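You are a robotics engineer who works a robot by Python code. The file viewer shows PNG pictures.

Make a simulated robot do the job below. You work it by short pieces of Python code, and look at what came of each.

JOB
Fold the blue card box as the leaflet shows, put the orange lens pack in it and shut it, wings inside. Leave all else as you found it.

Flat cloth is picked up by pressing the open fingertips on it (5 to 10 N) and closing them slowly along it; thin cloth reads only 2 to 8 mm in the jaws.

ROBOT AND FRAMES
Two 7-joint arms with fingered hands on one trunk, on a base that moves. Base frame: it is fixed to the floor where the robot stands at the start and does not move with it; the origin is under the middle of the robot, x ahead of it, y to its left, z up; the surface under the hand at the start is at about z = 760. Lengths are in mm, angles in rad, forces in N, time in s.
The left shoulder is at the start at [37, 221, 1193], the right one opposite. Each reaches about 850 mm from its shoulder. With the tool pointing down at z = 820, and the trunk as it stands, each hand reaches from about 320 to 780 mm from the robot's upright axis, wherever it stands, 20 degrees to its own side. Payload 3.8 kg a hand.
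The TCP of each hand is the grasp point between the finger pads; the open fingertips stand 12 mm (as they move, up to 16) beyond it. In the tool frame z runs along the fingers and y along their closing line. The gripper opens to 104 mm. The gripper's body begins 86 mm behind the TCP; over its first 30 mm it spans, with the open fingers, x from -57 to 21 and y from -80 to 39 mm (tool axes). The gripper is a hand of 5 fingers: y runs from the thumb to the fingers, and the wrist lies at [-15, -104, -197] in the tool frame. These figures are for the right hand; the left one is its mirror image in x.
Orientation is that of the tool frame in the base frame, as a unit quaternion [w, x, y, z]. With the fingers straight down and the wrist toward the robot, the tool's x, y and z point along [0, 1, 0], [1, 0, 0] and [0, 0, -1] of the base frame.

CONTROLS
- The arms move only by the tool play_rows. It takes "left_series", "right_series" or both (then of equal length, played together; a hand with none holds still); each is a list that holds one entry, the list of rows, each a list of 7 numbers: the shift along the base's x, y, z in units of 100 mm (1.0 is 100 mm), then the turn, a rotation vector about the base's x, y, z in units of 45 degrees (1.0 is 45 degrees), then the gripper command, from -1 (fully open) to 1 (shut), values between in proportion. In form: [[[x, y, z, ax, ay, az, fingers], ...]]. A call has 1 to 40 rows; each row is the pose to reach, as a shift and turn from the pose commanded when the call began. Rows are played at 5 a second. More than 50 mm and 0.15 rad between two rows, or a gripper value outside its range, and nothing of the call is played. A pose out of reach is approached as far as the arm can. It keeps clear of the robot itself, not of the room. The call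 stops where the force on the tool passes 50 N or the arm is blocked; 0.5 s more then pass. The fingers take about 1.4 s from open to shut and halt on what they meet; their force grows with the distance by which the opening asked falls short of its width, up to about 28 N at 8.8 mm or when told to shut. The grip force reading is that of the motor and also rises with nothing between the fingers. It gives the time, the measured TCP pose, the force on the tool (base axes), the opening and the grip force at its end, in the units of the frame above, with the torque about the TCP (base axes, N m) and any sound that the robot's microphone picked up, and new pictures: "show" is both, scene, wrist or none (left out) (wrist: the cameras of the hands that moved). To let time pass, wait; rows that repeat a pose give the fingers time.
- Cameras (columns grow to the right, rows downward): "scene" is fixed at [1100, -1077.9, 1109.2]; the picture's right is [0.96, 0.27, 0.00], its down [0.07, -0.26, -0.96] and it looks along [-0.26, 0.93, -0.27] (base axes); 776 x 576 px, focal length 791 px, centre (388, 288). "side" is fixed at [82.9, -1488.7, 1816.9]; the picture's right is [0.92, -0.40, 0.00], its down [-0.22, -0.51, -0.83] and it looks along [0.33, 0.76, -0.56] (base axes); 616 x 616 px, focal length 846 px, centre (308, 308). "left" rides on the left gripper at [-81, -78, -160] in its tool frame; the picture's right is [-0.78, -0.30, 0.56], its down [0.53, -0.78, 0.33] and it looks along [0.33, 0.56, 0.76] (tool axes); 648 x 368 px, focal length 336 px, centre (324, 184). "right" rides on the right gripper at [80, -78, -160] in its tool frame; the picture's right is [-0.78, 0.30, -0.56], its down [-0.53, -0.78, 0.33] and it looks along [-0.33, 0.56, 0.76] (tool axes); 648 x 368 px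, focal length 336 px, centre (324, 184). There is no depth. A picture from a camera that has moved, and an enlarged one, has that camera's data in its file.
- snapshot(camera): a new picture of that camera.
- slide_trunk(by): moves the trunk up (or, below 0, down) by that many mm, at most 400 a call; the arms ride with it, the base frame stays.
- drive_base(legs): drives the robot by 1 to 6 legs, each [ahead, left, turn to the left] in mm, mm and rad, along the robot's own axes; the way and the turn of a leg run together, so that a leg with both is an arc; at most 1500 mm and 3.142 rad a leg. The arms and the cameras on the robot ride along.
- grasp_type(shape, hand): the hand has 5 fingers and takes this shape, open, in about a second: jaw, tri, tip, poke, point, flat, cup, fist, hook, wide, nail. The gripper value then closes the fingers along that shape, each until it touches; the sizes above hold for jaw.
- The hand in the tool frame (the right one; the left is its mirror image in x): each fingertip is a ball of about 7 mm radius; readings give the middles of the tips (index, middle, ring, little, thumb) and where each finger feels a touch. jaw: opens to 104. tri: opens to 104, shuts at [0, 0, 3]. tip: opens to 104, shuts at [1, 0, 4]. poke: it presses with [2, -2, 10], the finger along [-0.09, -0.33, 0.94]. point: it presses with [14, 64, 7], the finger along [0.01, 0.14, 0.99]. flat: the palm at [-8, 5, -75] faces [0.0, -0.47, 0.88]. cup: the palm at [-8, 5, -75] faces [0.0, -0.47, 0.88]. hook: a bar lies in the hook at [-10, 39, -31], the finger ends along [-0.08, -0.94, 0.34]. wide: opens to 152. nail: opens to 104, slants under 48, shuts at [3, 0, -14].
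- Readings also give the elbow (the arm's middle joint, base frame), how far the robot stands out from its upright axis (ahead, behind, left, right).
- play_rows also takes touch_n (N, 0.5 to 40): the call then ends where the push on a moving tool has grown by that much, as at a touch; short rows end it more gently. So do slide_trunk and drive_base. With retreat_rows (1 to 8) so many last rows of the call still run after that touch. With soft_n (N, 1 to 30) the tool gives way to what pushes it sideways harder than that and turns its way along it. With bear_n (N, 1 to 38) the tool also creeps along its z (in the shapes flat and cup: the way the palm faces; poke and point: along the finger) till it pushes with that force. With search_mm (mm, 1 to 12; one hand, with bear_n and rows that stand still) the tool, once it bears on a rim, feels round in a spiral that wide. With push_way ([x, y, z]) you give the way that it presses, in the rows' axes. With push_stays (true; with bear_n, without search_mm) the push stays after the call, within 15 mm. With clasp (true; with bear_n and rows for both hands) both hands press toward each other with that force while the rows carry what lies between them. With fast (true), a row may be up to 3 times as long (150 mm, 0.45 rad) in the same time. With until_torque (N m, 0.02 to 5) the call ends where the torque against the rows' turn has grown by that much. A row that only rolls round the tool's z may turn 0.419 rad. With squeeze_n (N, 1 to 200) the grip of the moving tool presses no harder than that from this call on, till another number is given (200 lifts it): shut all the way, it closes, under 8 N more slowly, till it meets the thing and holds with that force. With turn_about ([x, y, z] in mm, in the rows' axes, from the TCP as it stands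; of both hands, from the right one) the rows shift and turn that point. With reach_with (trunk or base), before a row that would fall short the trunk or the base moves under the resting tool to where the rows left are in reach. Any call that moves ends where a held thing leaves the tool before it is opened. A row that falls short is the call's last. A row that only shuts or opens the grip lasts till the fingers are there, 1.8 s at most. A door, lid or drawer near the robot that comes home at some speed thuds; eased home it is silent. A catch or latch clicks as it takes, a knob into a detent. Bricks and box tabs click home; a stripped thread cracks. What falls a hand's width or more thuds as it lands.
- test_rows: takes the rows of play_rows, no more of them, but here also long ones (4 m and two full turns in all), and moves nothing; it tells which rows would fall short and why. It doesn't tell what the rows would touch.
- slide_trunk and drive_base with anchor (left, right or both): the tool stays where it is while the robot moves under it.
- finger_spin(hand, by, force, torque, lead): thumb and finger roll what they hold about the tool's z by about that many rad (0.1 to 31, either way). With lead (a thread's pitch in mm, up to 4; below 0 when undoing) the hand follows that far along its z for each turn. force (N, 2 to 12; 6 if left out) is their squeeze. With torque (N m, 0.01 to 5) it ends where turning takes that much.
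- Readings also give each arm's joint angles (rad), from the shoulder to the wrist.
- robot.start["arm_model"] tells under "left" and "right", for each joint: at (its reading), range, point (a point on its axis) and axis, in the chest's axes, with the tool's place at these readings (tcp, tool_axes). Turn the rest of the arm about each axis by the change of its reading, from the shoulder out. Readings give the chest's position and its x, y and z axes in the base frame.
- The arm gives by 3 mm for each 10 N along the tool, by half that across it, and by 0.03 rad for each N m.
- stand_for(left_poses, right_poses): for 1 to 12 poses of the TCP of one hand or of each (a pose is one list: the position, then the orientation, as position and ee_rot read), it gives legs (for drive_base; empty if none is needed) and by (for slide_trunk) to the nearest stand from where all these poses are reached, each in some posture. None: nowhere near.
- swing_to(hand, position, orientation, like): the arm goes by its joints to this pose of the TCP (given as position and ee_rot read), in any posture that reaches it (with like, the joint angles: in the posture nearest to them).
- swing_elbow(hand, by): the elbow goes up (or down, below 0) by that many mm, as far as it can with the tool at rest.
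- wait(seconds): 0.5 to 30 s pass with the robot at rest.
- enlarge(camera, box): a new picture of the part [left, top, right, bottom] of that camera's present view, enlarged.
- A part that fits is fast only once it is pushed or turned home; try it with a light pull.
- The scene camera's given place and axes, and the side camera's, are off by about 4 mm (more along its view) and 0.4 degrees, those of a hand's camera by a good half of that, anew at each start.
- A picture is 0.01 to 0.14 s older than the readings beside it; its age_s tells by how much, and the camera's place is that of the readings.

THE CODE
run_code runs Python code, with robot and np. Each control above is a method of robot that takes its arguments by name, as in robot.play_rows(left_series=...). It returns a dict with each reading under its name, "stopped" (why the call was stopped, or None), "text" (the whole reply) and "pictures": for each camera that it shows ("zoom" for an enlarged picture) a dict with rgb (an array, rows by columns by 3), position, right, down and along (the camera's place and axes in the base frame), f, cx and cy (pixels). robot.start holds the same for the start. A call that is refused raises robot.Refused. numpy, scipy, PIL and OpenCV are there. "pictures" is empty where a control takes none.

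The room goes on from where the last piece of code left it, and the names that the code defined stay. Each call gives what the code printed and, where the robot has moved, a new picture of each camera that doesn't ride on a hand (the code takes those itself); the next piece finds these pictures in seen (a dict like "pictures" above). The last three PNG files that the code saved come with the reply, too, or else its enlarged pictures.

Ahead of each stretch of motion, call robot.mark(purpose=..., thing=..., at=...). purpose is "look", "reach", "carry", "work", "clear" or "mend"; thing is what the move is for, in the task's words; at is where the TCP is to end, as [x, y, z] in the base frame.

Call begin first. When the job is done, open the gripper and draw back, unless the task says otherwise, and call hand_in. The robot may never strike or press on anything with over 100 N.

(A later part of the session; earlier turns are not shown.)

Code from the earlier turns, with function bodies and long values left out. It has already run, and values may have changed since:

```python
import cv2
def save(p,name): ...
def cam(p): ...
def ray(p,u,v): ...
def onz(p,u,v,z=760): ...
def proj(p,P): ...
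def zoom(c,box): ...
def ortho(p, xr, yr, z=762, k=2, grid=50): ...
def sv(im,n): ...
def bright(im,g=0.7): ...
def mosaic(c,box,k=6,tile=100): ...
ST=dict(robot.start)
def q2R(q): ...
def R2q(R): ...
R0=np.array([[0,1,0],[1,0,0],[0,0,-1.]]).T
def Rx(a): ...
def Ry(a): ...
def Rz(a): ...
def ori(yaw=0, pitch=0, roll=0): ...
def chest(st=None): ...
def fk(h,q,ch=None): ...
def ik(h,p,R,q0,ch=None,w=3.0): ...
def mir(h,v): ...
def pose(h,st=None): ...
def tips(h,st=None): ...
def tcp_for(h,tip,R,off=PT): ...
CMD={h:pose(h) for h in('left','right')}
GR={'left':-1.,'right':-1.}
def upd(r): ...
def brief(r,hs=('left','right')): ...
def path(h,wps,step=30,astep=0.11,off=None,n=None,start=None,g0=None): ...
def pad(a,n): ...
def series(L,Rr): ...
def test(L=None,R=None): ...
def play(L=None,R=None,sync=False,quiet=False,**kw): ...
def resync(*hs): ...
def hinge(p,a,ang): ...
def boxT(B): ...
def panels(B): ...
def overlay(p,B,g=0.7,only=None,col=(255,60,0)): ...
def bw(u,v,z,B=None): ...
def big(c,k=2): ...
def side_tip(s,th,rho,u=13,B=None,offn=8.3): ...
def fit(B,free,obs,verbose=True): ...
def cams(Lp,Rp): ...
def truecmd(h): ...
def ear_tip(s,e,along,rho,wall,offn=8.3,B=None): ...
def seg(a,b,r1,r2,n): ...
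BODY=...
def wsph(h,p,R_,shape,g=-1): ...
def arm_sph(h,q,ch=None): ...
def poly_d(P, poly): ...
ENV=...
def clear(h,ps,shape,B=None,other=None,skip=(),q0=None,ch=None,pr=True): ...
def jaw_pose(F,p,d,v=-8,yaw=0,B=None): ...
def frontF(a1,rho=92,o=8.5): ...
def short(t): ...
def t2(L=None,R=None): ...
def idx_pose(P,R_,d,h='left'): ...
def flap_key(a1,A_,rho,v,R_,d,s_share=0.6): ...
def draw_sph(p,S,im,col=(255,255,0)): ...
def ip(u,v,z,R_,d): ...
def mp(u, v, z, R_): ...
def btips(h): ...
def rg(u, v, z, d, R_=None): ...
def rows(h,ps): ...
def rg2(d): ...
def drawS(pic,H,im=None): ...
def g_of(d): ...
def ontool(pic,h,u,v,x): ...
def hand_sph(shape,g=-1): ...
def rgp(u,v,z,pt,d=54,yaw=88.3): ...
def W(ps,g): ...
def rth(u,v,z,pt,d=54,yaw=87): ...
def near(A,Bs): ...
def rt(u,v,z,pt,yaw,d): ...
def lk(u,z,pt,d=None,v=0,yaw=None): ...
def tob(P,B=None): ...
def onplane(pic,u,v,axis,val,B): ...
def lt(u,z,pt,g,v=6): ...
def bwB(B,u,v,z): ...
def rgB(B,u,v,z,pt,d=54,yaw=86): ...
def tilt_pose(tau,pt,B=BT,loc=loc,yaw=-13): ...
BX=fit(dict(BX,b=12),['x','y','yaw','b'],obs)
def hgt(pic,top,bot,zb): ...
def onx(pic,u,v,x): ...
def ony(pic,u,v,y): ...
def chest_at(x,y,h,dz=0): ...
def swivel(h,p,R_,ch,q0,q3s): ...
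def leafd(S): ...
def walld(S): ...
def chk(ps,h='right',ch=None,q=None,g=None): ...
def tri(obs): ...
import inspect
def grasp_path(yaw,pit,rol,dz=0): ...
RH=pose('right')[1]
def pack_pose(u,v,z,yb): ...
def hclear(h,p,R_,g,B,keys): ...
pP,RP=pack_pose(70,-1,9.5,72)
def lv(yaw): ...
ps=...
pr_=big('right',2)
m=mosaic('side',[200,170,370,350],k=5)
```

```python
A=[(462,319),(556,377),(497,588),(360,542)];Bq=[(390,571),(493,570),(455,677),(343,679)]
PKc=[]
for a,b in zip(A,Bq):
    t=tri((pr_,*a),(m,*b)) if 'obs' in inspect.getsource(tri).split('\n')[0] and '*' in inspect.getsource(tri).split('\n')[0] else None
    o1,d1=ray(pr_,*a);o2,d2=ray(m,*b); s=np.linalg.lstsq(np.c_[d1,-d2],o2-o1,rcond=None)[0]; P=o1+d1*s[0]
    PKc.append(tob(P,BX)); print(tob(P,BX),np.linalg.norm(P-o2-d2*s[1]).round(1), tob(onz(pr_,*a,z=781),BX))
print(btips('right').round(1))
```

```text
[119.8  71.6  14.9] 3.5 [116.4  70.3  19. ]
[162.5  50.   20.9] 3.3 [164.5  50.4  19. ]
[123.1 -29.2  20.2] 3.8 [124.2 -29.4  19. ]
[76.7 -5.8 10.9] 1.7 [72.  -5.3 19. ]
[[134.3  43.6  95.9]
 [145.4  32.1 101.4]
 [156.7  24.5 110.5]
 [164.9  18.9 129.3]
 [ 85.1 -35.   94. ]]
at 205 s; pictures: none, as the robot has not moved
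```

```python
x0,y0,h0=ST['robot x, y, heading']; tx,ty,th=130,5,-0.09
d=Rz(-np.degrees(h0))[:2,:2]@np.array([tx-x0,ty-y0]); dth=th-h0
leg=Rz(-np.degrees(dth/2))[:2,:2]@d*(dth/2)/np.sin(dth/2)
print(leg,dth)
qL=np.array(ST['left_joint angles']);qR=np.array(ST['right_joint angles']);pR,RR=pose('right')
for f in np.linspace(0,1,6):
    a=dth*f; dd=Rz(np.degrees(h0+a/2))[:2,:2]@leg*f*(np.sinc(a/2/np.pi)); ch=chest_at(x0+dd[0],y0+dd[1],h0+a)
    pl,Rl,_,_=fk('left',qL,ch); SL=np.r_[wsph('left',pl,Rl,'jaw',GR['left']),arm_sph('left',qL,ch)]
    qR,e=ik('right',pR,RR,qR,ch); SR=np.r_[wsph('right',pR,RR,'jaw',-0.48),arm_sph('right',qR,ch)]
    print(round(f,1),(np.array([x0,y0])+dd).round(),'L',pl.round(),'wall',round(walld(SL)),'desk',round((poly_d(SL[:,:3],ENV['desk'])-SL[:,3]).min()),'R leaf',round(leafd(SR)),'e',round(e),'hands',near(SL,SR)[0],qR.round(1))
```

```text
[ -76.8 -118.4] -0.572
0.0 [182. 134.] L [397. 338. 781.] wall 85 desk 192 R leaf 125 e 0 hands 299 [ 1.   1.8 -1.6  2.4  0.2 -0.7  0.9]
0.2 [177. 106.] L [414. 285. 781.] wall 59 desk 140 R leaf 125 e 0 hands 259 [ 1.1  1.5 -1.5  2.4  0.4 -0.8  0.8]
0.4 [170.  79.] L [426. 229. 781.] wall 41 desk 99 R leaf 125 e 0 hands 212 [ 1.1  1.3 -1.5  2.2  0.4 -0.9  0.7]
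0.6 [160.  53.] L [431. 173. 781.] wall 29 desk 77 R leaf 125 e 0 hands 164 [ 1.2  1.  -1.5  2.1  0.5 -1.   0.6]
0.8 [146.  28.] L [429. 116. 781.] wall 48 desk 74 R leaf 125 e 0 hands 126 [ 1.2  0.7 -1.5  1.9  0.5 -1.   0.5]
1.0 [130.   5.] L [421.  60. 781.] wall 93 desk 76 R leaf 125 e 0 hands 101 [ 1.3  0.5 -1.5  1.7  0.6 -0.9  0.4]
at 205 s; pictures: none, as the robot has not moved
```

```python
qL=np.array(ST['left_joint angles']);pL,RL=pose('left')
for f in np.linspace(0,1,4):
    a=dth*f; dd=Rz(np.degrees(h0+a/2))[:2,:2]@leg*f*(np.sinc(a/2/np.pi)); ch=chest_at(x0+dd[0],y0+dd[1],h0+a)
    qL,e=ik('left',pL,RL,qL,ch); SL=np.r_[wsph('left',pL,RL,'jaw',GR['left']),arm_sph('left',qL,ch)]
    print(round(walld(SL)),round(e),qL.round(1),fk('left',qL,ch)[2][3].round())
robot.mark(purpose='mend',thing='stand square to the blue box to push the fallen orange pack in and work the lid',at=[659,-18,861])
r=upd(robot.drive_base(legs=[[float(leg[0]),float(leg[1]),float(dth)]],anchor='both')); resync(); brief(r)
print(ST['robot x, y, heading'],ST['stands out'],ST['left_joint angles'],ST['right_joint angles'],ST['chest position'])
```

```text
84 0 [ 0.4  1.1 -1.1  2.4  0.3 -0.9  0.6] [  51.  588. 1041.]
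84 0 [ 0.3  1.4 -1.1  2.4  0.2 -0.6  0.9] [  91.  588. 1127.]
84 0 [ 0.4  1.7 -1.3  2.4 -0.1 -0.5  1.4] [ 146.  557. 1210.]
84 0 [ 0.7  1.9 -1.7  2.3 -0.5 -0.3  1.8] [ 170.  505. 1253.]
t 210.5 stopped: None
  left tcp [398.5, 336.7, 779.2] F [0.9, 0.0, 0.1] T [0.0, 0.02, -0.01] w 16.9 gf 0.1 elb [194.4, 499.7, 1266.1] idx [410.4 326.4 775.5] th [382.7 341.4 776.1]
  right tcp [658.9, -22.7, 863.0] F [0.2, -0.5, 0.8] T [0.0, 0.01, 0.01] w 79.0 gf 0.1 elb [383.2, -353.6, 1080.2] idx [686.8  13.5 860.4] th [627.9 -57.9 858.1]
  | stops so far: 1
[130.6, -1.4, -0.097] [594.0, 347.0, 569.0, 391.0] [0.426, 1.932, -1.487, 2.349, -0.686, -0.363, 2.042] [1.234, 0.476, -1.494, 1.723, 0.586, -0.972, 0.414] [128.7, -0.6, 1196.9]
at 211 s; pictures: scene, side
```

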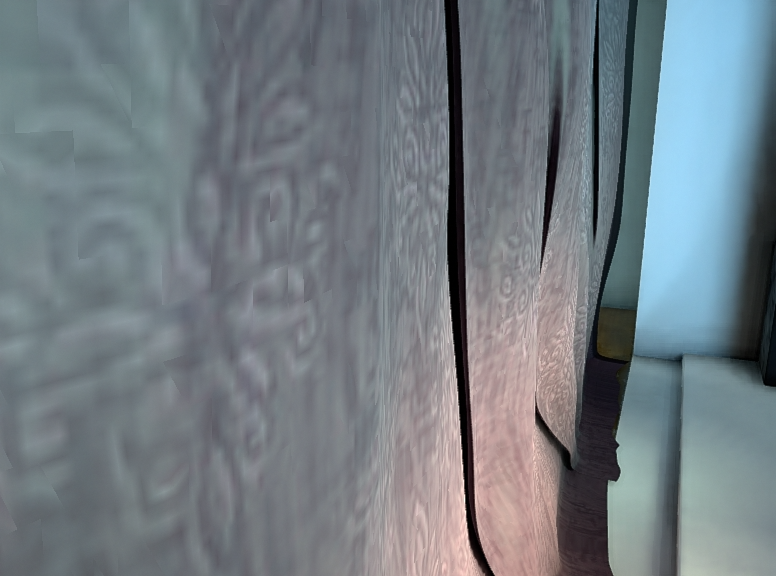

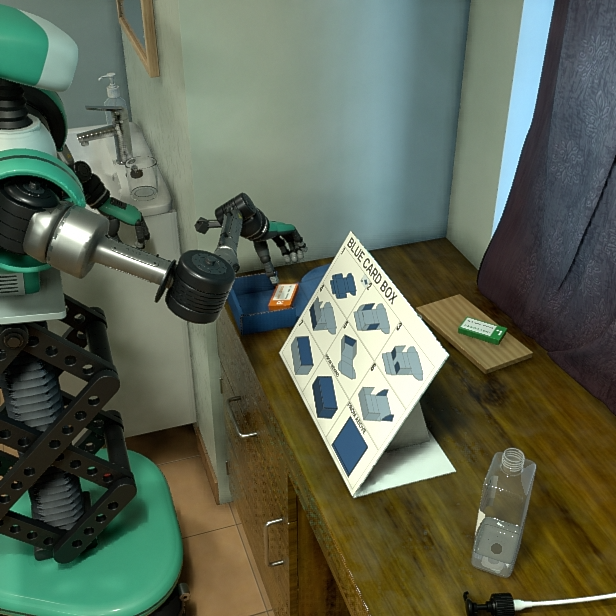

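```python
def orb(pitch=0,roll=0,yaw=0,B=None): return Rz((B or BX)['yaw'])@Ry(-pitch)@Rx(roll)@Rz(yaw)@R0
def tipoff(h,tip,d):
    o={'tcp':(0,0,0),'i':(6,d/2,4),'m':(-11,d/2,3.5),'r':(-28,d/2+1,0),'t':(0,-d/2,2.5),'c':(0,0,3)}[tip]
    return mir(h,np.array(o,float))
def bp(h,tip,P,R_,d,B=None): return (bwB(B or BX,*P)-R_@tipoff(h,tip,d),R_,g_of(d))
def lidP(b,g,s,n,v):
    b,e=np.radians(b),np.radians(b+g)
    return np.array([120+49*np.cos(b)+s*np.cos(e)-n*np.sin(e),v,49*np.sin(b)+s*np.sin(e)+n*np.cos(e)])
def alltips(h,ps,B=None):
    d=14+52*(1-ps[2]); return np.array([tob(ps[0]+ps[1]@tipoff(h,k,d),B or BX) for k in 'imrt'])
pr_=big('right',2)
A=[(462,319),(556,377),(497,588),(360,542)]
im=overlay(pr_,BX,only=['base','sl','sr','f','i','b','l','wl','wr'])
for P in [(118,71,16.5),(163,50,21),(123,-29,20),(75,-6,15)]: cv2.circle(im,tuple(np.round(proj(pr_,bwB(BX,*P))).astype(int)),4,(0,255,0),1)
sv(im,'r.png')
Rg=Rz(BX['yaw']-25)@Rx(4)@Ry(-6)@R0
gp=bp('right','c',(121.5,25,13),Rg,84)
print(alltips('right',gp)); print(alltips('right',(gp[0],gp[1],g_of(63.5))))
print(hclear('right',*gp,BX,['sl','sr','i','b','base']))
sp=bp('right','c',(68,-12,12),orb(2,4,0),80); print(hclear('right',*sp,BX,['sl','sr','i','b','base']))
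chk([gp,sp])
```

```text
[[161.9  12.5  16.8]
 [154.7  -2.9  16.1]
 [147.9 -18.7  18.5]
 [ 83.7  42.9   9.1]]
[[152.7  16.9  15.7]
 [145.4   1.5  15. ]
 [138.7 -14.4  17.4]
 [ 92.9  38.5  10.2]]
{'sl': 19.0, 'sr': 38.0, 'i': 47.9, 'b': -0.9, 'base': 0.5}
{'sl': 73.6, 'sr': 9.2, 'i': -1.3, 'b': 8.1, 'base': 2.5}
0 [673.   3. 778.] leaf 126 wall 9 bot 243 e 0 q [ 1.   0.  -1.4  1.2  0.1 -1.5  1.7] elb [ 376. -228. 1011.]
1 [616. -27. 777.] leaf 96 wall 82 bot 248 e 0 q [ 1.   0.4 -1.4  1.7  0.2 -1.3  1.4] elb [ 353. -333. 1015.]
at 211 s; pictures: r.png
```

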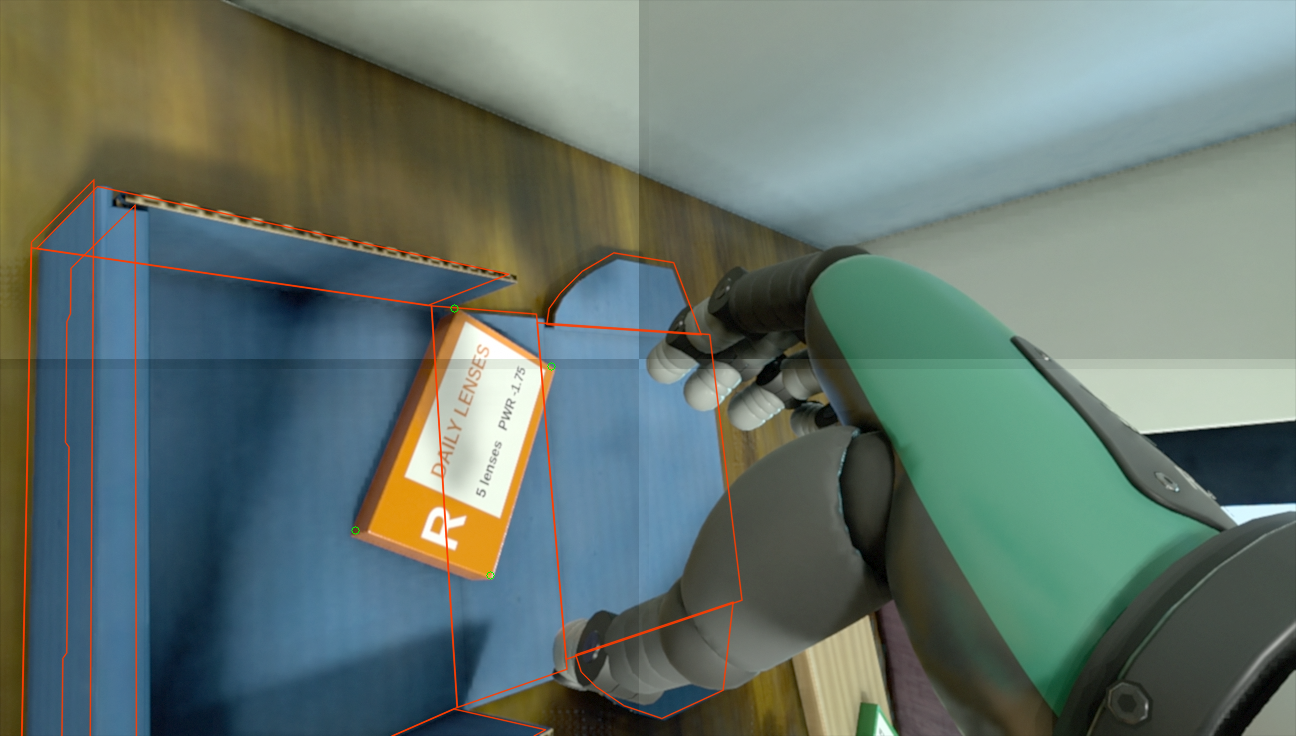

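```python
for yw,rl in [(-16,7),(-14,9),(-12,8),(-16,10)]:
    Rg=Rz(BX['yaw']+yw)@Rx(rl)@Ry(-6)@R0
    gp=bp('right','c',(120.5,21,14.2),Rg,86)
    print(yw,rl,alltips('right',gp).tolist(),hclear('right',*gp,BX,['sl','sr','i','b','base'])); chk([gp])
Rg=Rz(BX['yaw']-15)@Rx(9)@Ry(-6)@R0
gp=bp('right','c',(120.5,21,14.4),Rg,86)
Rm=Rz(BX['yaw']+15)@Rx(2)@Ry(-5)@R0
ps=path('right',[(bwB(BX,116,4,88),Rm,g_of(88)),(gp[0]+[0,-2,36],Rz(4)@Rg,gp[2]),(gp[0]+[0,0,14],Rg,gp[2]),gp],step=14,astep=0.11)
print(len(ps)); _=clear('right',ps,'jaw',BX); t2(R=ps)
```

```text
-16 7 [[163.2, 14.5, 18.4], [158.5, -1.8, 16.8], [154.3, -18.6, 18.3], [79.5, 33.3, 10.2]] {'sl': 32.5, 'sr': 40.3, 'i': 43.6, 'b': -0.7, 'base': 1.6}
0 [672.  -1. 779.] leaf 120 wall 33 bot 236 e 0 q [ 0.9  0.2 -1.3  1.4  0.1 -1.4  1.6] elb [ 365. -262. 1001.]
-14 9 [[163.4, 15.8, 18.6], [159.3, -0.5, 16.4], [155.7, -17.5, 17.3], [79.1, 32.0, 10.3]] {'sl': 34.8, 'sr': 41.0, 'i': 42.9, 'b': -1.2, 'base': 1.7}
0 [672.  -1. 779.] leaf 118 wall 42 bot 234 e 0 q [ 0.9  0.2 -1.3  1.4  0.1 -1.3  1.6] elb [ 360. -271.  997.]
-12 8 [[163.6, 17.4, 18.5], [160.0, 0.9, 16.6], [157.0, -16.2, 17.8], [78.7, 30.4, 10.2]] {'sl': 36.3, 'sr': 43.6, 'i': 42.9, 'b': -1.2, 'base': 1.6}
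0 [672.  -1. 779.] leaf 119 wall 42 bot 234 e 0 q [ 0.9  0.2 -1.3  1.4  0.1 -1.3  1.6] elb [ 361. -272.  999.]
-16 10 [[163.2, 14.3, 18.7], [158.5, -1.9, 16.2], [154.3, -18.7, 16.8], [79.5, 33.5, 10.3]] {'sl': 33.3, 'sr': 38.2, 'i': 42.9, 'b': -1.3, 'base': 1.7}
0 [672.  -1. 779.] leaf 116 wall 42 bot 234 e 0 q [ 0.9  0.2 -1.3  1.4  0.1 -1.3  1.6] elb [ 359. -269.  996.]
14
right {'desk': (5, 13), 'b_base': (2, 13), 'b_sl': (34, 13), 'b_b': (-1, 13), 'b_l': (1, 13)} q [0.91, 0.18, -1.32, 1.41, 0.08, -1.33, 1.62] elb [ 360.2 -268.8  997.3]
every row is in reach
at 211 s; pictures: scene, side
```

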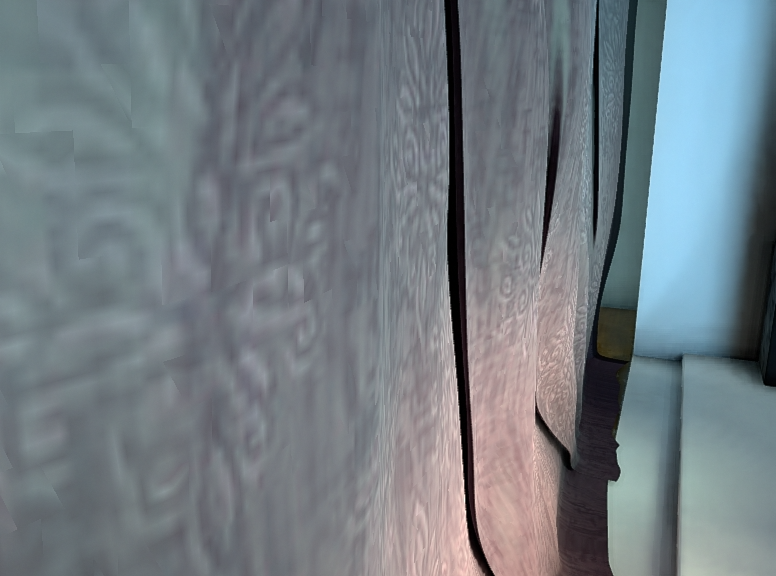

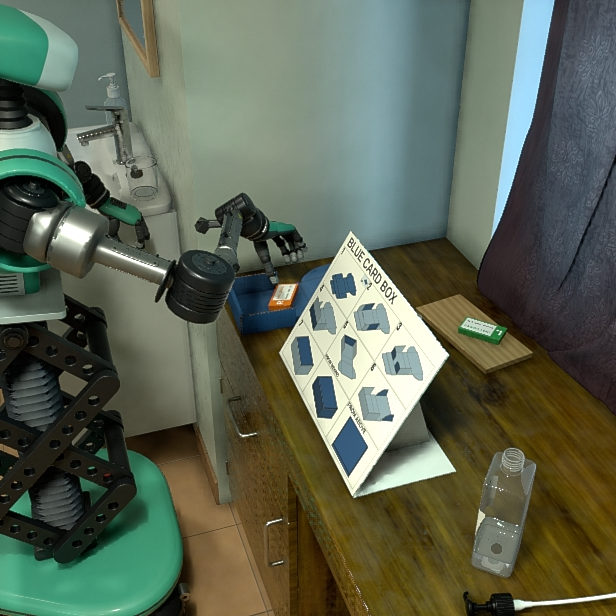

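```python
Rg=Rz(BX['yaw']-17)@Rx(9.5)@Ry(-6)@R0
gp=bp('right','c',(120.5,22,14.6),Rg,86)
ps=path('right',[(bwB(BX,116,4,88),Rm,g_of(88)),(gp[0]+[0,-2,36],Rz(4)@Rg,gp[2]),(gp[0]+[0,0,14],Rg,gp[2]),(gp[0]+[0,0,5],Rg,gp[2]),gp],step=12,astep=0.11)
robot.mark(purpose='mend',thing='fallen orange lens pack',at=[float(x) for x in gp[0].round()])
r=play(R=ps)
print(btips('right').round(1))
pr_=big('right',2); sv(overlay(pr_,BX,only=['base','sl','sr','f','i','b','l','wl','wr']),'r.png')
m=mosaic('side',[200,190,350,350],k=5); sv(m['rgb'],'s.png')
```

```text
t 213.9 stopped: None
  left tcp [398.4, 336.7, 779.5] F [0.6, -0.3, 0.0] T [0.01, 0.0, 0.03] w 16.9 gf 0.1 elb [194.4, 499.7, 1266.1] idx [410.3 326.4 775.8] th [382.6 341.4 776.4]
  right tcp [671.2, 0.7, 779.8] F [0.9, -0.5, -0.8] T [0.0, -0.02, 0.02] w 73.9 gf 0.0 elb [359.9, -265.5, 995.1] idx [712.5 -11.3 781.6] th [631.7  19.8 772.3]
  | right joints allow a turn about the tool's z of: [1.222, -1.222]
  | stops so far: 1
[[161.9  15.3  19.6]
 [158.9  -0.6  16.2]
 [153.1 -16.8  18. ]
 [145.7 -32.1  27.4]
 [ 78.   36.6  10.3]]
at 214 s; pictures: scene, side, r.png, s.png
```

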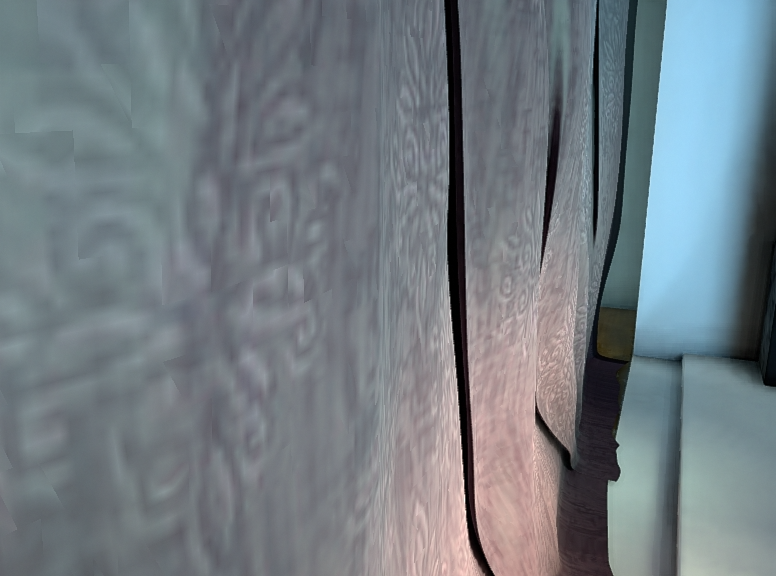

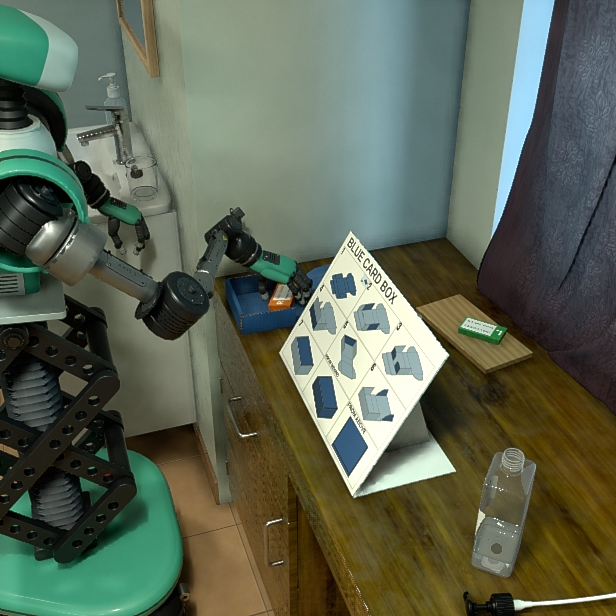

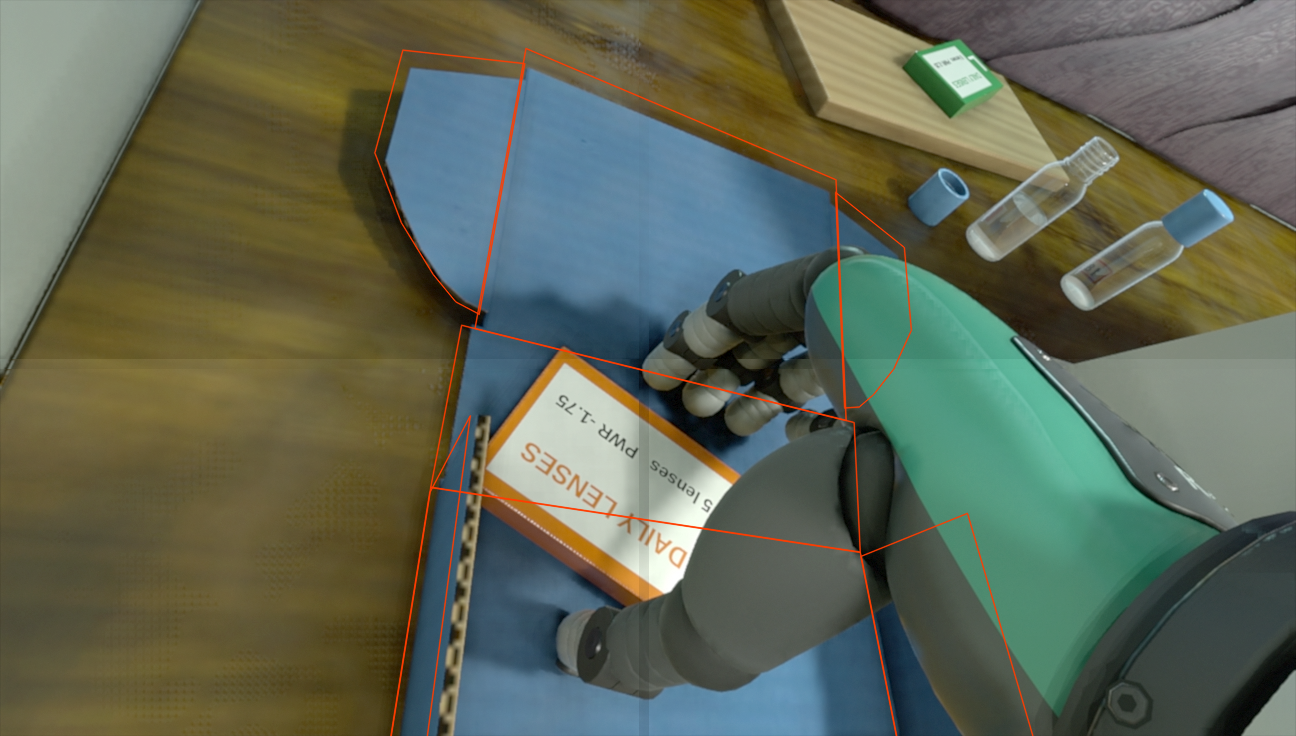

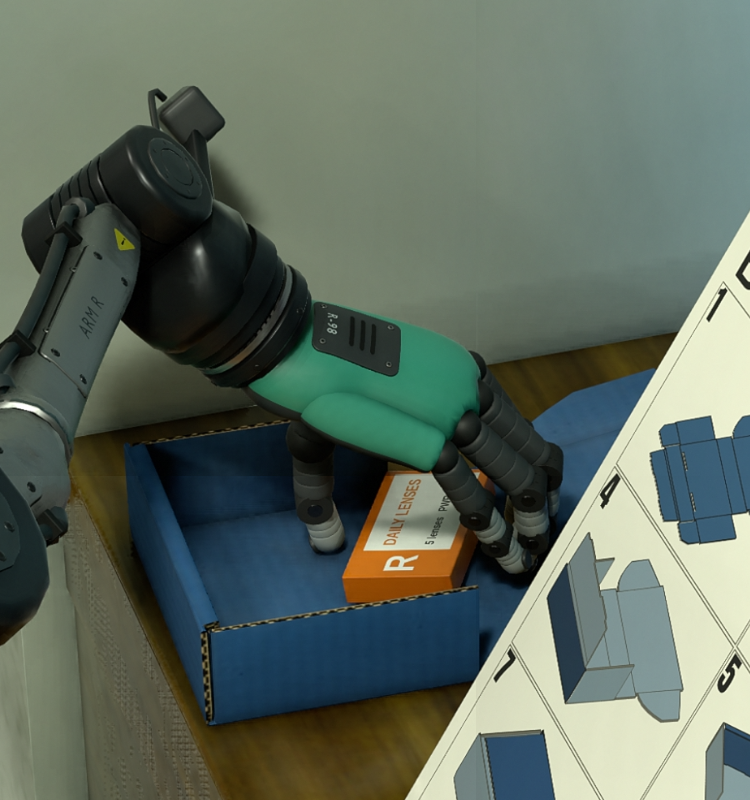

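```python
gc=g_of(55)
r=play(R=[(gp[0]+[0,0,-0.5],Rg,g_of(72)),(gp[0]+[0,0,-0.7],Rg,gc),(gp[0]+[0,0,-0.7],Rg,gc)],squeeze_n=10)
print(btips('right').round(1))
pr_=big('right',2); sv(overlay(pr_,BX,only=['base','sl','sr','f','i','b','l','wl','wr']),'r.png')
```

```text
t 215.7 stopped: None
  left tcp [398.4, 336.7, 779.4] F [-0.2, -0.2, -0.2] T [-0.03, -0.01, -0.02] w 16.9 gf 0.0 elb [194.4, 499.7, 1266.1] idx [410.3 326.4 775.7] th [382.6 341.4 776.3]
  right tcp [671.7, 1.6, 778.4] F [-0.3, 0.3, 0.4] T [0.01, -0.02, 0.01] w 45.2 gf 10.0 elb [359.9, -265.5, 995.1] idx [701.6  -4.8 778.4] th [643.   15.4 772.1]
  | right_touch: [[7.0, 24.7, 4.3], [-10.8, 22.3, 3.7], [-27.3, 19.6, -0.3], -, [-0.1, -26.1, 2.6]]
  | right joints allow a turn about the tool's z of: [1.047, -1.222]
  | stops so far: 1
[[150.3  20.5  16.4]
 [143.8   4.2  12.8]
 [137.2 -10.4  14.3]
 [146.6 -31.7  25.6]
 [ 89.7  33.6  10.1]]
at 216 s; pictures: scene, side, r.png
```

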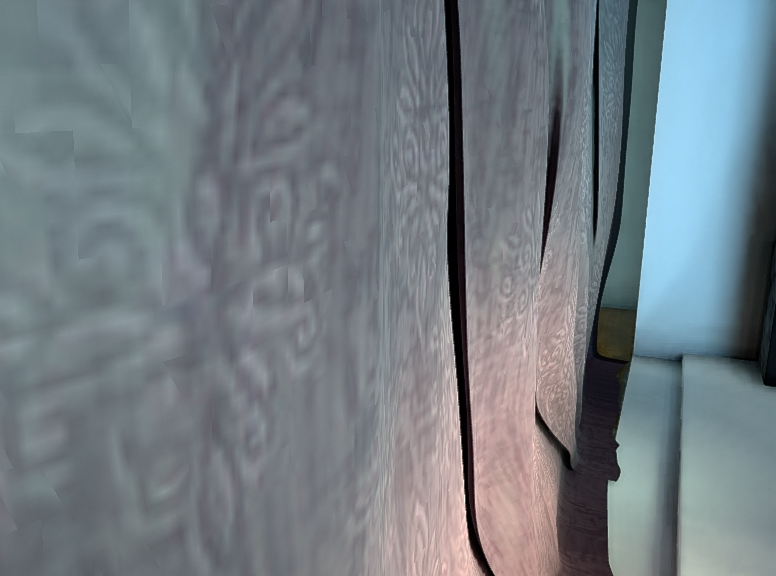

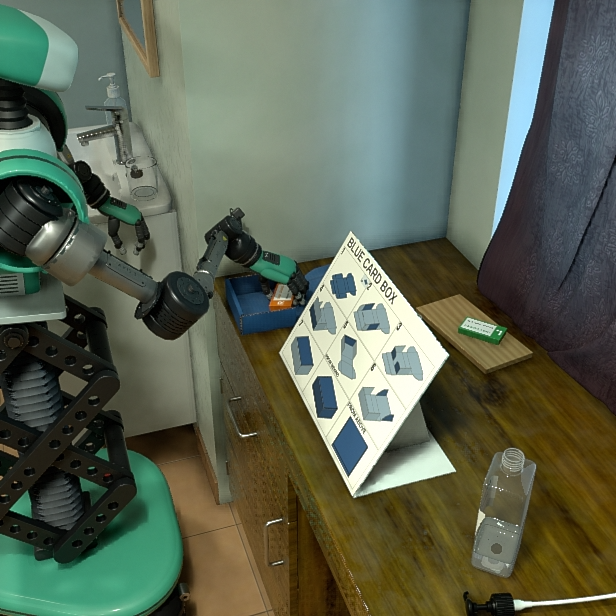

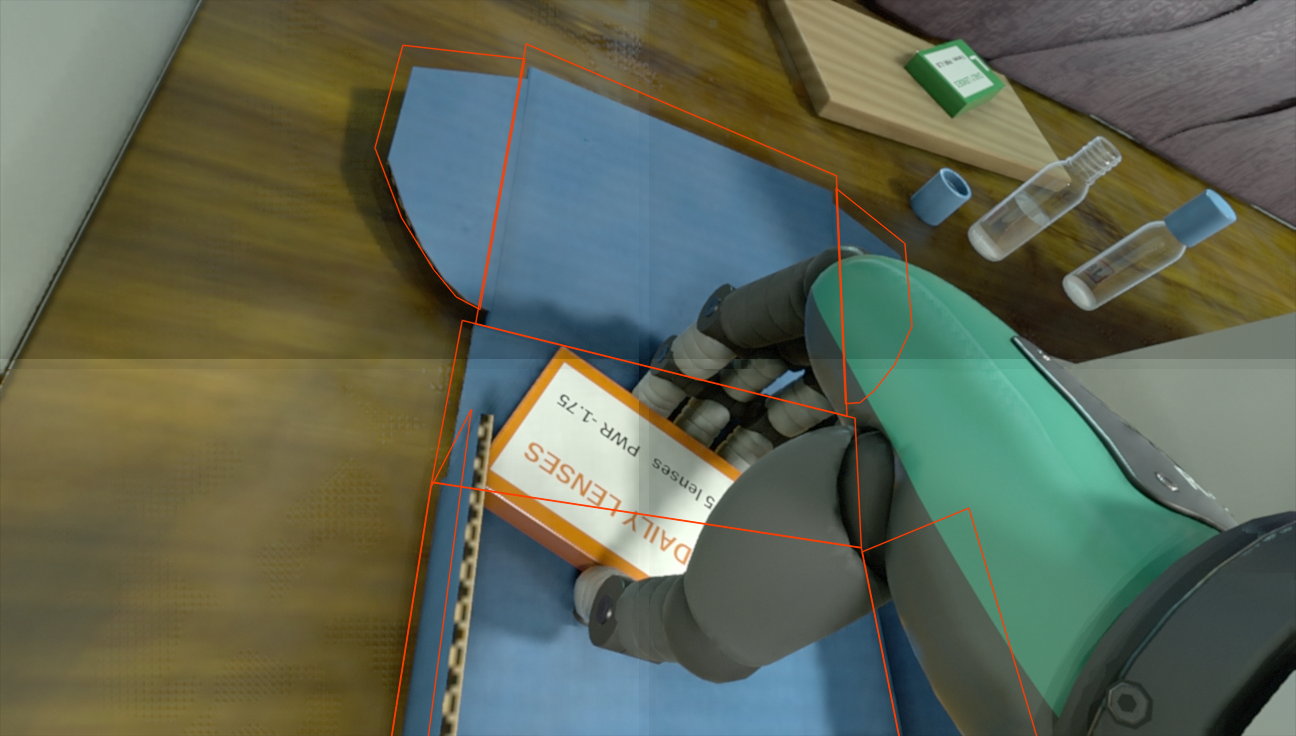

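```python
Rs=Rz(BX['yaw']+7)@Rx(7)@Ry(-2)@R0
sp=bp('right','c',(70,-6,10.9),Rs,74)
print(alltips('right',sp),hclear('right',*sp,BX,['sl','sr','i','b','base']))
mid=Rz(BX['yaw']-6)@Rx(8.5)@Ry(-4.5)@R0
ps=path('right',[(CMD['right'][0]+[0,-3,3],Rg,gc),(bp('right','c',(98,4,16),mid,60)[0],mid,gc),(sp[0]+[2,0,3],Rs,gc),(sp[0],Rs,gc)],step=8,astep=0.07)
_=clear('right',ps,'jaw',BX)
robot.mark(purpose='carry',thing='orange lens pack into the blue box',at=[float(x) for x in sp[0].round()])
r=play(R=ps,touch_n=5)
print(btips('right').round(1))
pr_=big('right',2); sv(overlay(pr_,BX,only=['base','sl','sr','f','i','b','l','wl','wr']),'r.png')
```

```text
[[106.    4.4  11.9]
 [108.1 -12.4  10.3]
 [111.  -29.5  11.8]
 [ 33.3 -10.4  10.1]] {'sl': 63.1, 'sr': 18.6, 'i': 2.9, 'b': 6.9, 'base': 1.2}
right {'desk': (4, 7), 'b_base': (1, 7), 'b_el': (32, 7), 'b_sr': (17, 5), 'b_er': (17, 7), 'b_f': (14, 7), 'b_s': (7, 7), 'b_i': (7, 7), 'b_b': (3, 0), 'b_l': (13, 0)} q [0.9, 0.44, -1.37, 1.69, 0.27, -1.14, 1.3] elb [ 340.2 -341.5 1006.2]
t 218.7 stopped: None
  left tcp [398.3, 336.7, 779.5] F [-1.0, -0.3, -0.1] T [0.0, 0.02, 0.02] w 16.9 gf 0.2 elb [194.4, 499.7, 1266.1] idx [410.2 326.4 775.8] th [382.5 341.4 776.4]
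  right tcp [618.8, -21.9, 775.2] F [0.2, -0.5, 2.2] T [0.02, 0.03, -0.01] w 45.5 gf 9.9 elb [338.6, -343.8, 1006.9] idx [648.8 -14.7 772.8] th [587.7 -20.9 770.8]
  | right_touch: [[6.8, 26.1, 4.4], [-10.9, 22.8, 3.9], [-26.6, 20.1, 0.9], -, [0.5, -26.6, 3.0]]
  | right joints allow a turn about the tool's z of: [2.269, -0.873]
  | stops so far: 1
[[ 99.1   4.3  10.8]
 [ 99.6 -14.    8.1]
 [ 99.8 -29.9  10.4]
 [117.9 -44.7  21.4]
 [ 39.1  -9.1   8.8]]
at 219 s; pictures: scene, side, r.png
```

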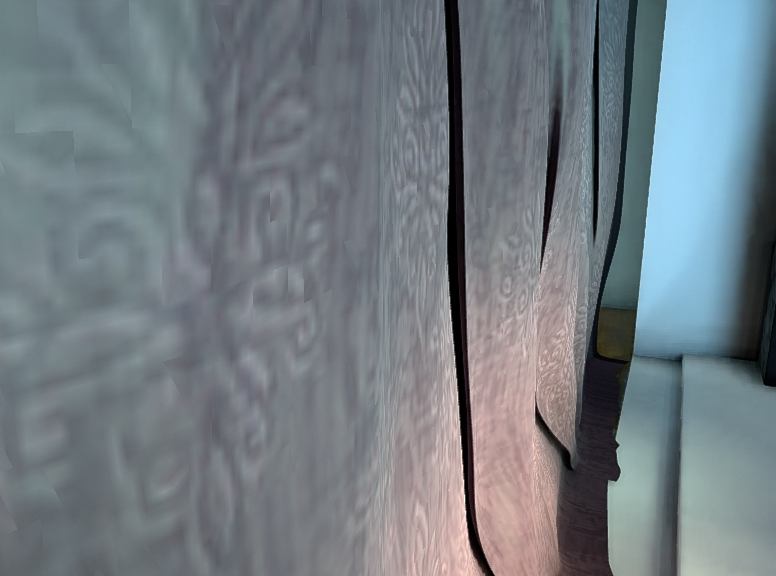

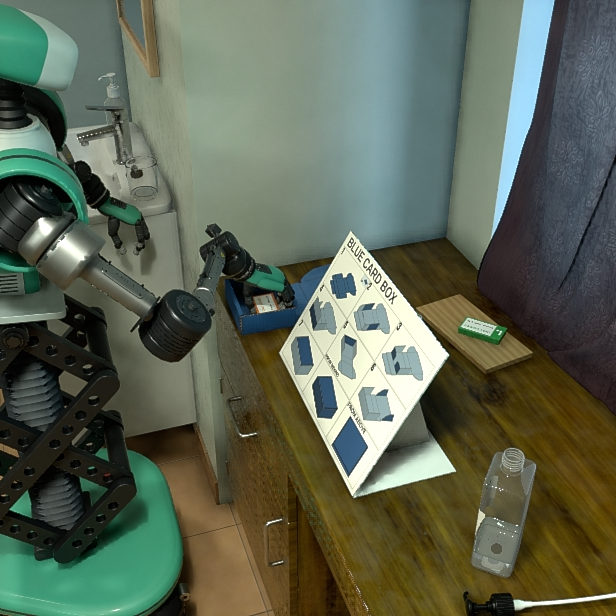

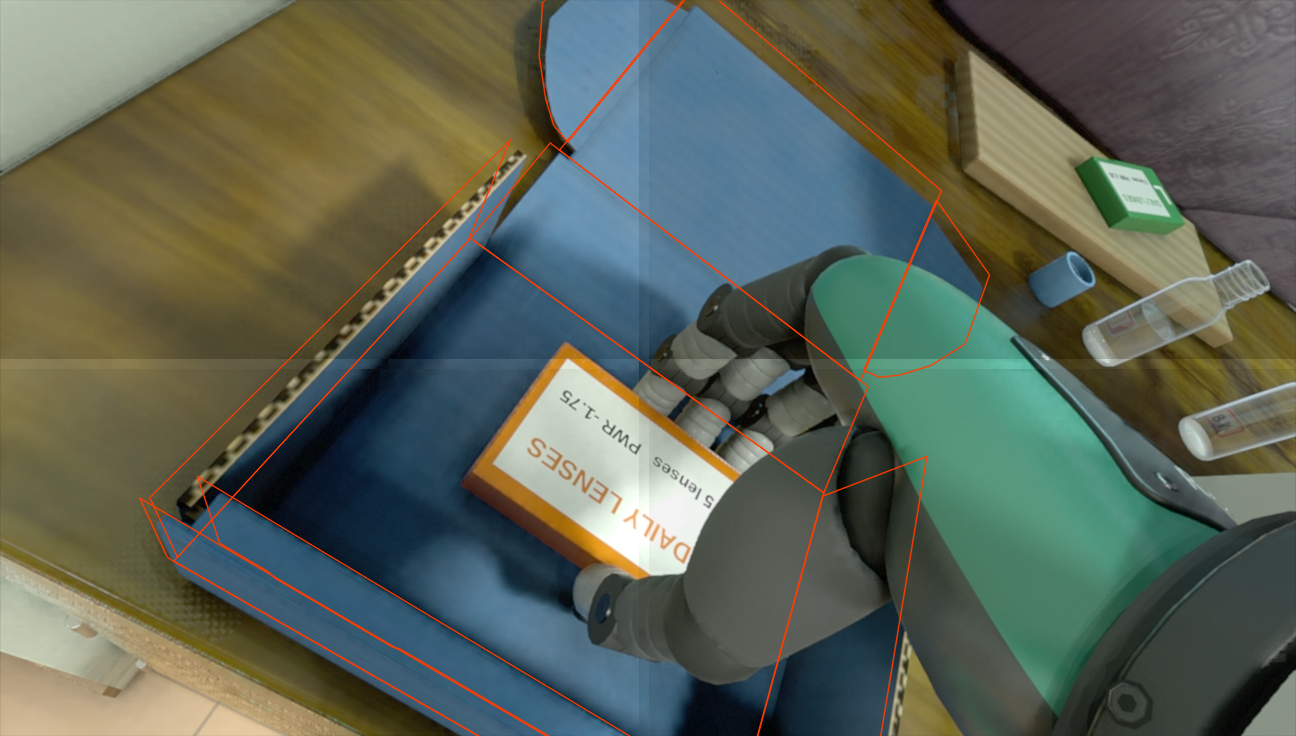

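```python
m=mosaic('side',[200,230,350,350],k=6); sv(overlay(m,BX,only=['sl','sr','f','wl','l']),'s.png')
m2=mosaic('right',[60,0,380,300],k=4,tile=160); sv(bright(m2['rgb']),'r.png')
```

```text
at 219 s; pictures: s.png, r.png
```

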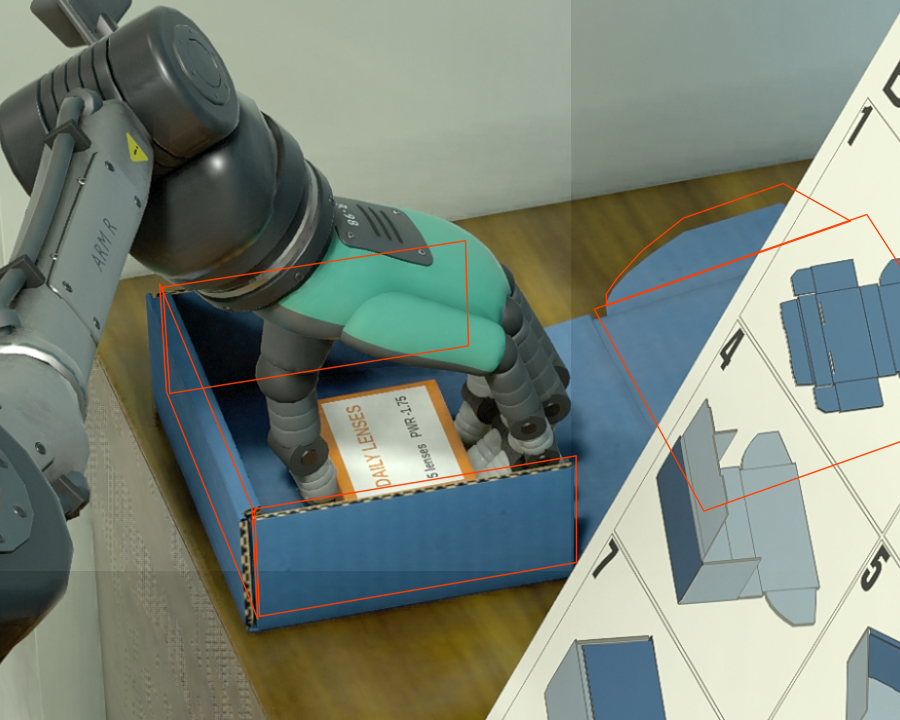

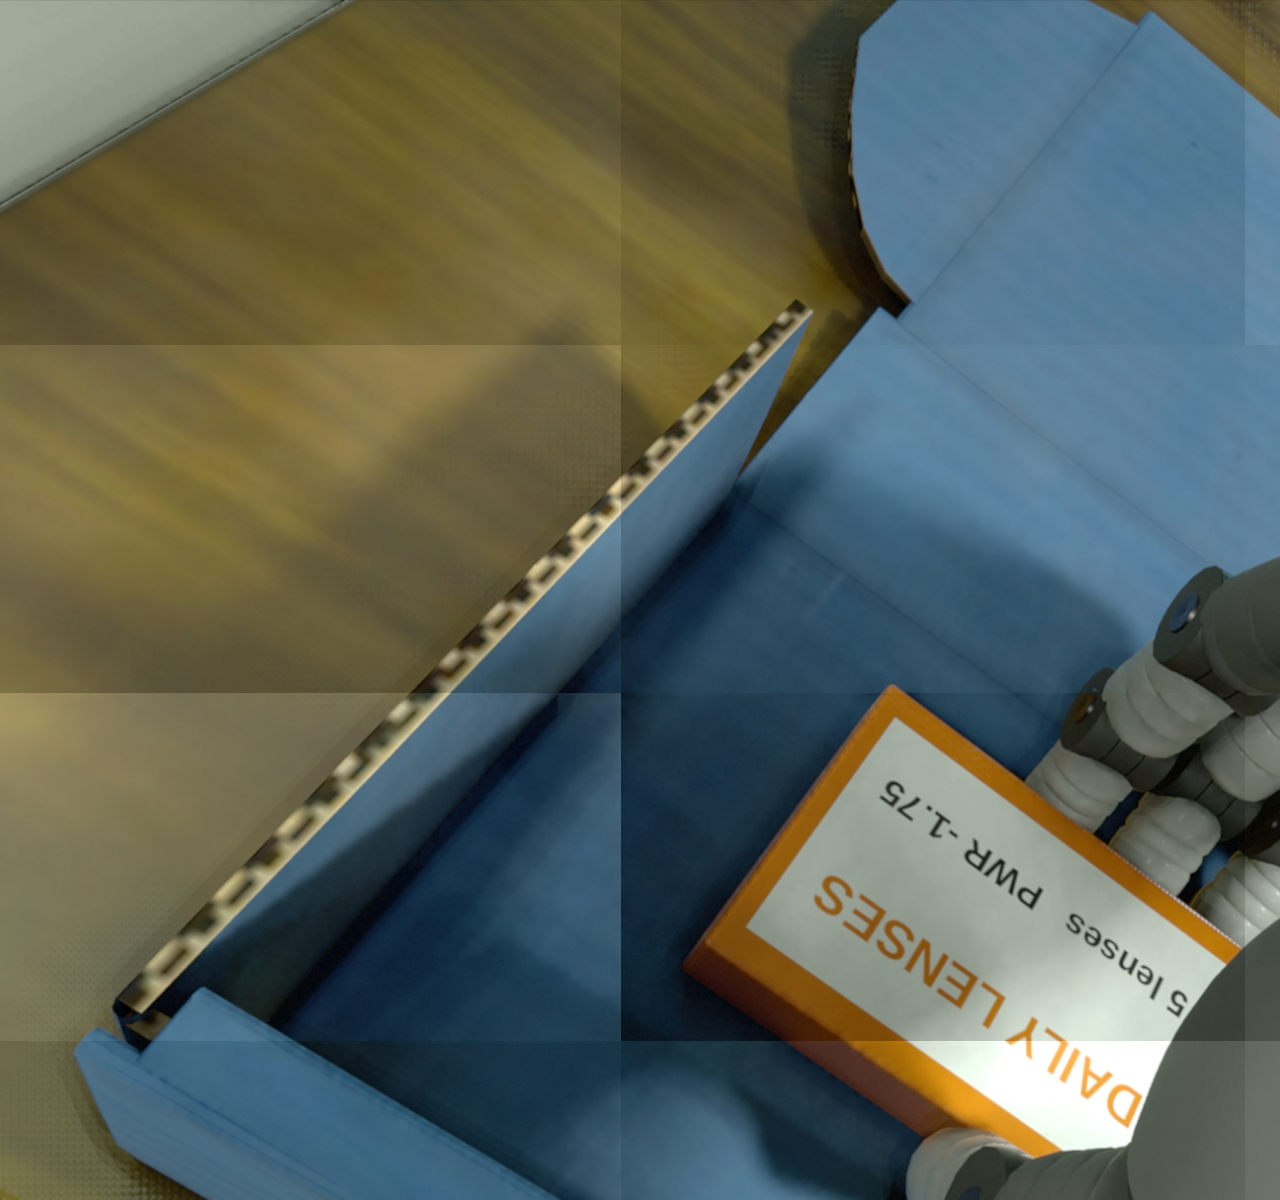

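```python
obs=[(m2,'sl',2,804,305),(m2,'sl',3,127,1008),(m2,'b',1,880,308),(m2,'l',1,1150,13),(m2,'wl',4,862,37)]
B1=fit(BX,['x','y','yaw','b'],obs)
obs2=[(m,'sr',2,573,463),(m,'sr',3,256,516),(m,'wl',5,783,204),(m,'wl',4,686,230),(m,'sl',3,163,294)]
B2=fit(BX,['x','y','yaw','b'],obs2)
B3=fit(BX,['x','y','yaw','b'],obs+obs2)
for px in [(892,685),(708,940)]: print(tob(onz(m2,*px,z=779.3),B1))
sv(overlay(pr_,B1,only=['base','sl','sr','f','i','b','l','wl','wr']),'r.png')
```

```text
{'x': 550.5, 'y': -12.0, 'yaw': -6.8, 'b': 8.6} res [1.1, -1.1, -0.4, 0.5, -0.1, -0.1, 0.4, -0.4, -0.6, 0.9]
{'x': 548.2, 'y': -11.6, 'yaw': -6.7, 'b': 9.4} res [1.1, -0.3, -0.7, 0.0, 0.8, -0.8, -0.6, 1.0, -0.7, -0.2]
{'x': 548.7, 'y': -11.7, 'yaw': -6.9, 'b': 9.3} res [0.2, -0.2, -1.9, 1.9, -0.7, 0.5, 0.9, -1.3, -1.0, 0.7, 1.6, -0.1, -0.3, -0.0, 1.8, -0.3, 0.4, 1.4, 0.1, -0.2]
[94.7 37.1 17.3]
[46.4 38.6 17.3]
at 219 s; pictures: r.png
```

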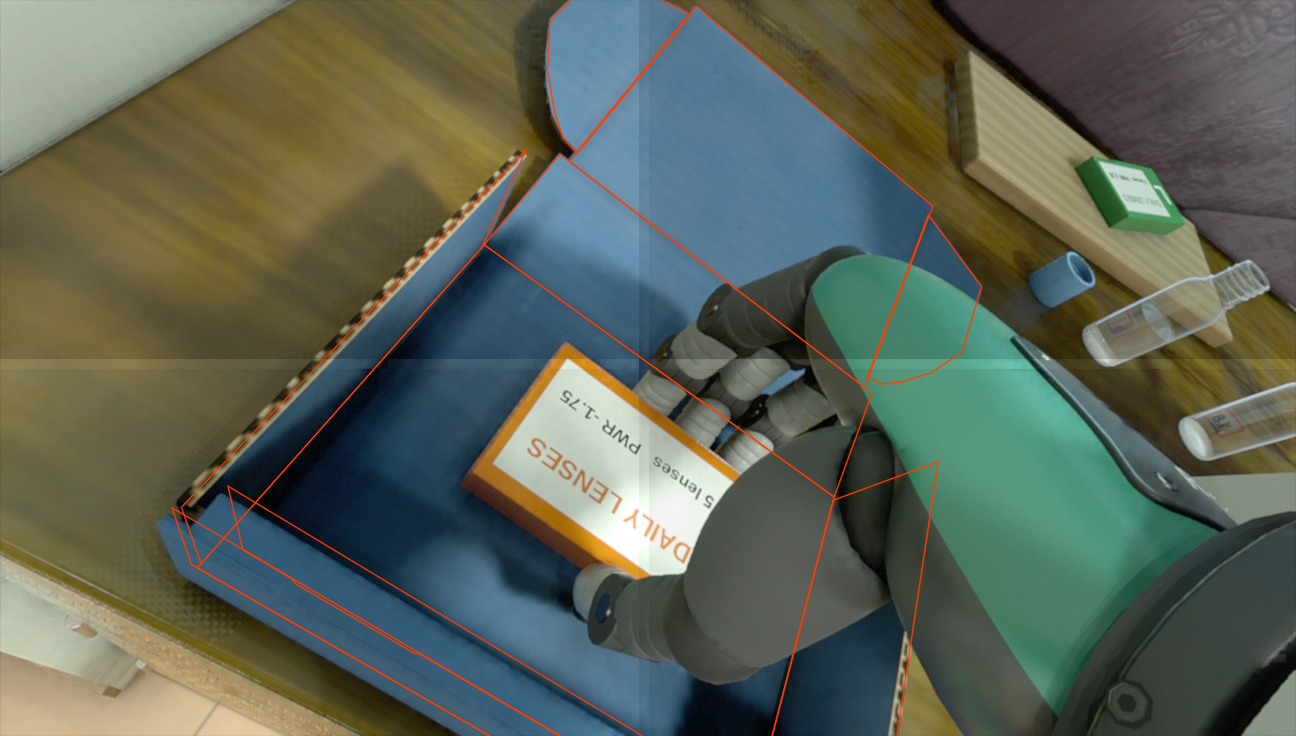

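```python
BX.update(x=549.3,y=-11.8,yaw=-6.8,b=8.8); iT=np.linalg.inv(boxT(BX))
def wingP(b,g,s,w,th,sg,off=8.3):
    t=np.radians(th); return lidP(b,g,s,w*np.sin(t)-off*np.cos(t),sg*(71.5+w*np.cos(t)+off*np.sin(t)))
def pinch(h,b,g,v,roll,B=None,dp=0,d=14,s=98,yaw=0):
    return bp(h,'c',lidP(b,g,s,0,v),orb(b+g-90+dp,roll,yaw,B),d,B)
def wingpush(h,b,g,th,B=None,w=21,s=80,pitch=30,roll=0,yaw=0,d=50):
    sg=1 if h=='left' else -1
    return bp(h,'i',wingP(b,g,s,w,th,sg),orb(b+g-90+pitch,-sg*roll,-sg*yaw,B),d,B)
def sph(h,ps,q=None):
    q,e=ik(h,ps[0],ps[1],np.array(ST[h+'_joint angles']) if q is None else q); return np.r_[wsph(h,ps[0],ps[1],'jaw',ps[2]),arm_sph(h,q)],e,q
qLn=np.array([0.9,0.45,-1.37,1.7,0.27,-1.1,1.3])
Bc=dict(BX,x=549,y=-19,yaw=0,b=42,l=50)
for v,rl in [(-25,-25),(-25,-15),(-15,-15),(-15,-7),(0,-7),(-35,-20)]:
    SL,e,q=sph('left',pinch('left',42,50,v,rl,Bc),qLn); out=[]
    for th in(0,45,95):
        SR,e2,q2=sph('right',wingpush('right',42,50,th,Bc)); out.append((near(SL,SR),round(leafd(SR)),round(e2)))
    print(v,rl,'wall',round(walld(SL)),'leaf',round(leafd(SL)),'e',round(e),q.round(1),out)
print(len(BODY),np.array(BODY).round().tolist())
```

```text
-25 -25 wall -27 leaf 136 e 0 [ 1.   0.6 -1.1  1.7  0.6 -1.   1.3] [((46, 28, 24), 18, 0), ((47, 28, 25), 18, 0), ((38, 28, 25), 33, 0)]
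-25 -15 wall -19 leaf 136 e 0 [ 1.1  0.5 -1.2  1.7  0.5 -1.2  1.3] [((46, 28, 25), 18, 0), ((47, 28, 25), 18, 0), ((37, 28, 25), 33, 0)]
-15 -15 wall -17 leaf 145 e 0 [ 1.1  0.5 -1.2  1.7  0.5 -1.2  1.3] [((56, 28, 24), 18, 0), ((57, 28, 25), 18, 0), ((46, 28, 25), 33, 0)]
-15 -7 wall -16 leaf 136 e 0 [ 1.1  0.5 -1.2  1.6  0.5 -1.3  1.2] [((56, 27, 24), 18, 0), ((57, 28, 25), 18, 0), ((46, 28, 25), 33, 0)]
0 -7 wall -21 leaf 146 e 0 [ 1.1  0.5 -1.2  1.7  0.5 -1.3  1.2] [((69, 7, 0), 18, 0), ((71, 28, 25), 18, 0), ((60, 28, 25), 33, 0)]
-35 -20 wall -16 leaf 126 e 0 [ 1.   0.5 -1.1  1.7  0.5 -1.1  1.3] [((36, 28, 25), 18, 0), ((37, 28, 25), 18, 0), ((29, 66, 25), 33, 0)]
20 [[82.0, -82.0, -165.0, 24.0], [88.0, -92.0, -178.0, 22.0], [45.0, -78.0, -160.0, 14.0], [-15.0, -104.0, -197.0, 40.0], [10.0, -104.0, -197.0, 36.0], [-40.0, -104.0, -197.0, 36.0], [-15.0, -85.0, -170.0, 42.0], [-15.0, -66.0, -146.0, 42.0], [2.0, -45.0, -118.0, 19.0], [2.0, -24.0, -107.0, 18.0], [2.0, -3.0, -95.0, 16.0], [2.0, 18.0, -84.0, 15.0], [-15.0, -45.0, -118.0, 19.0], [-16.0, -24.0, -107.0, 18.0], [-16.0, -3.0, -95.0, 16.0], [-17.0, 18.0, -84.0, 15.0], [-34.0, -45.0, -118.0, 19.0], [-36.0, -24.0, -107.0, 18.0], [-37.0, -3.0, -95.0, 16.0], [-39.0, 18.0, -84.0, 15.0]]
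at 219 s; pictures: none, as the robot has not moved
```

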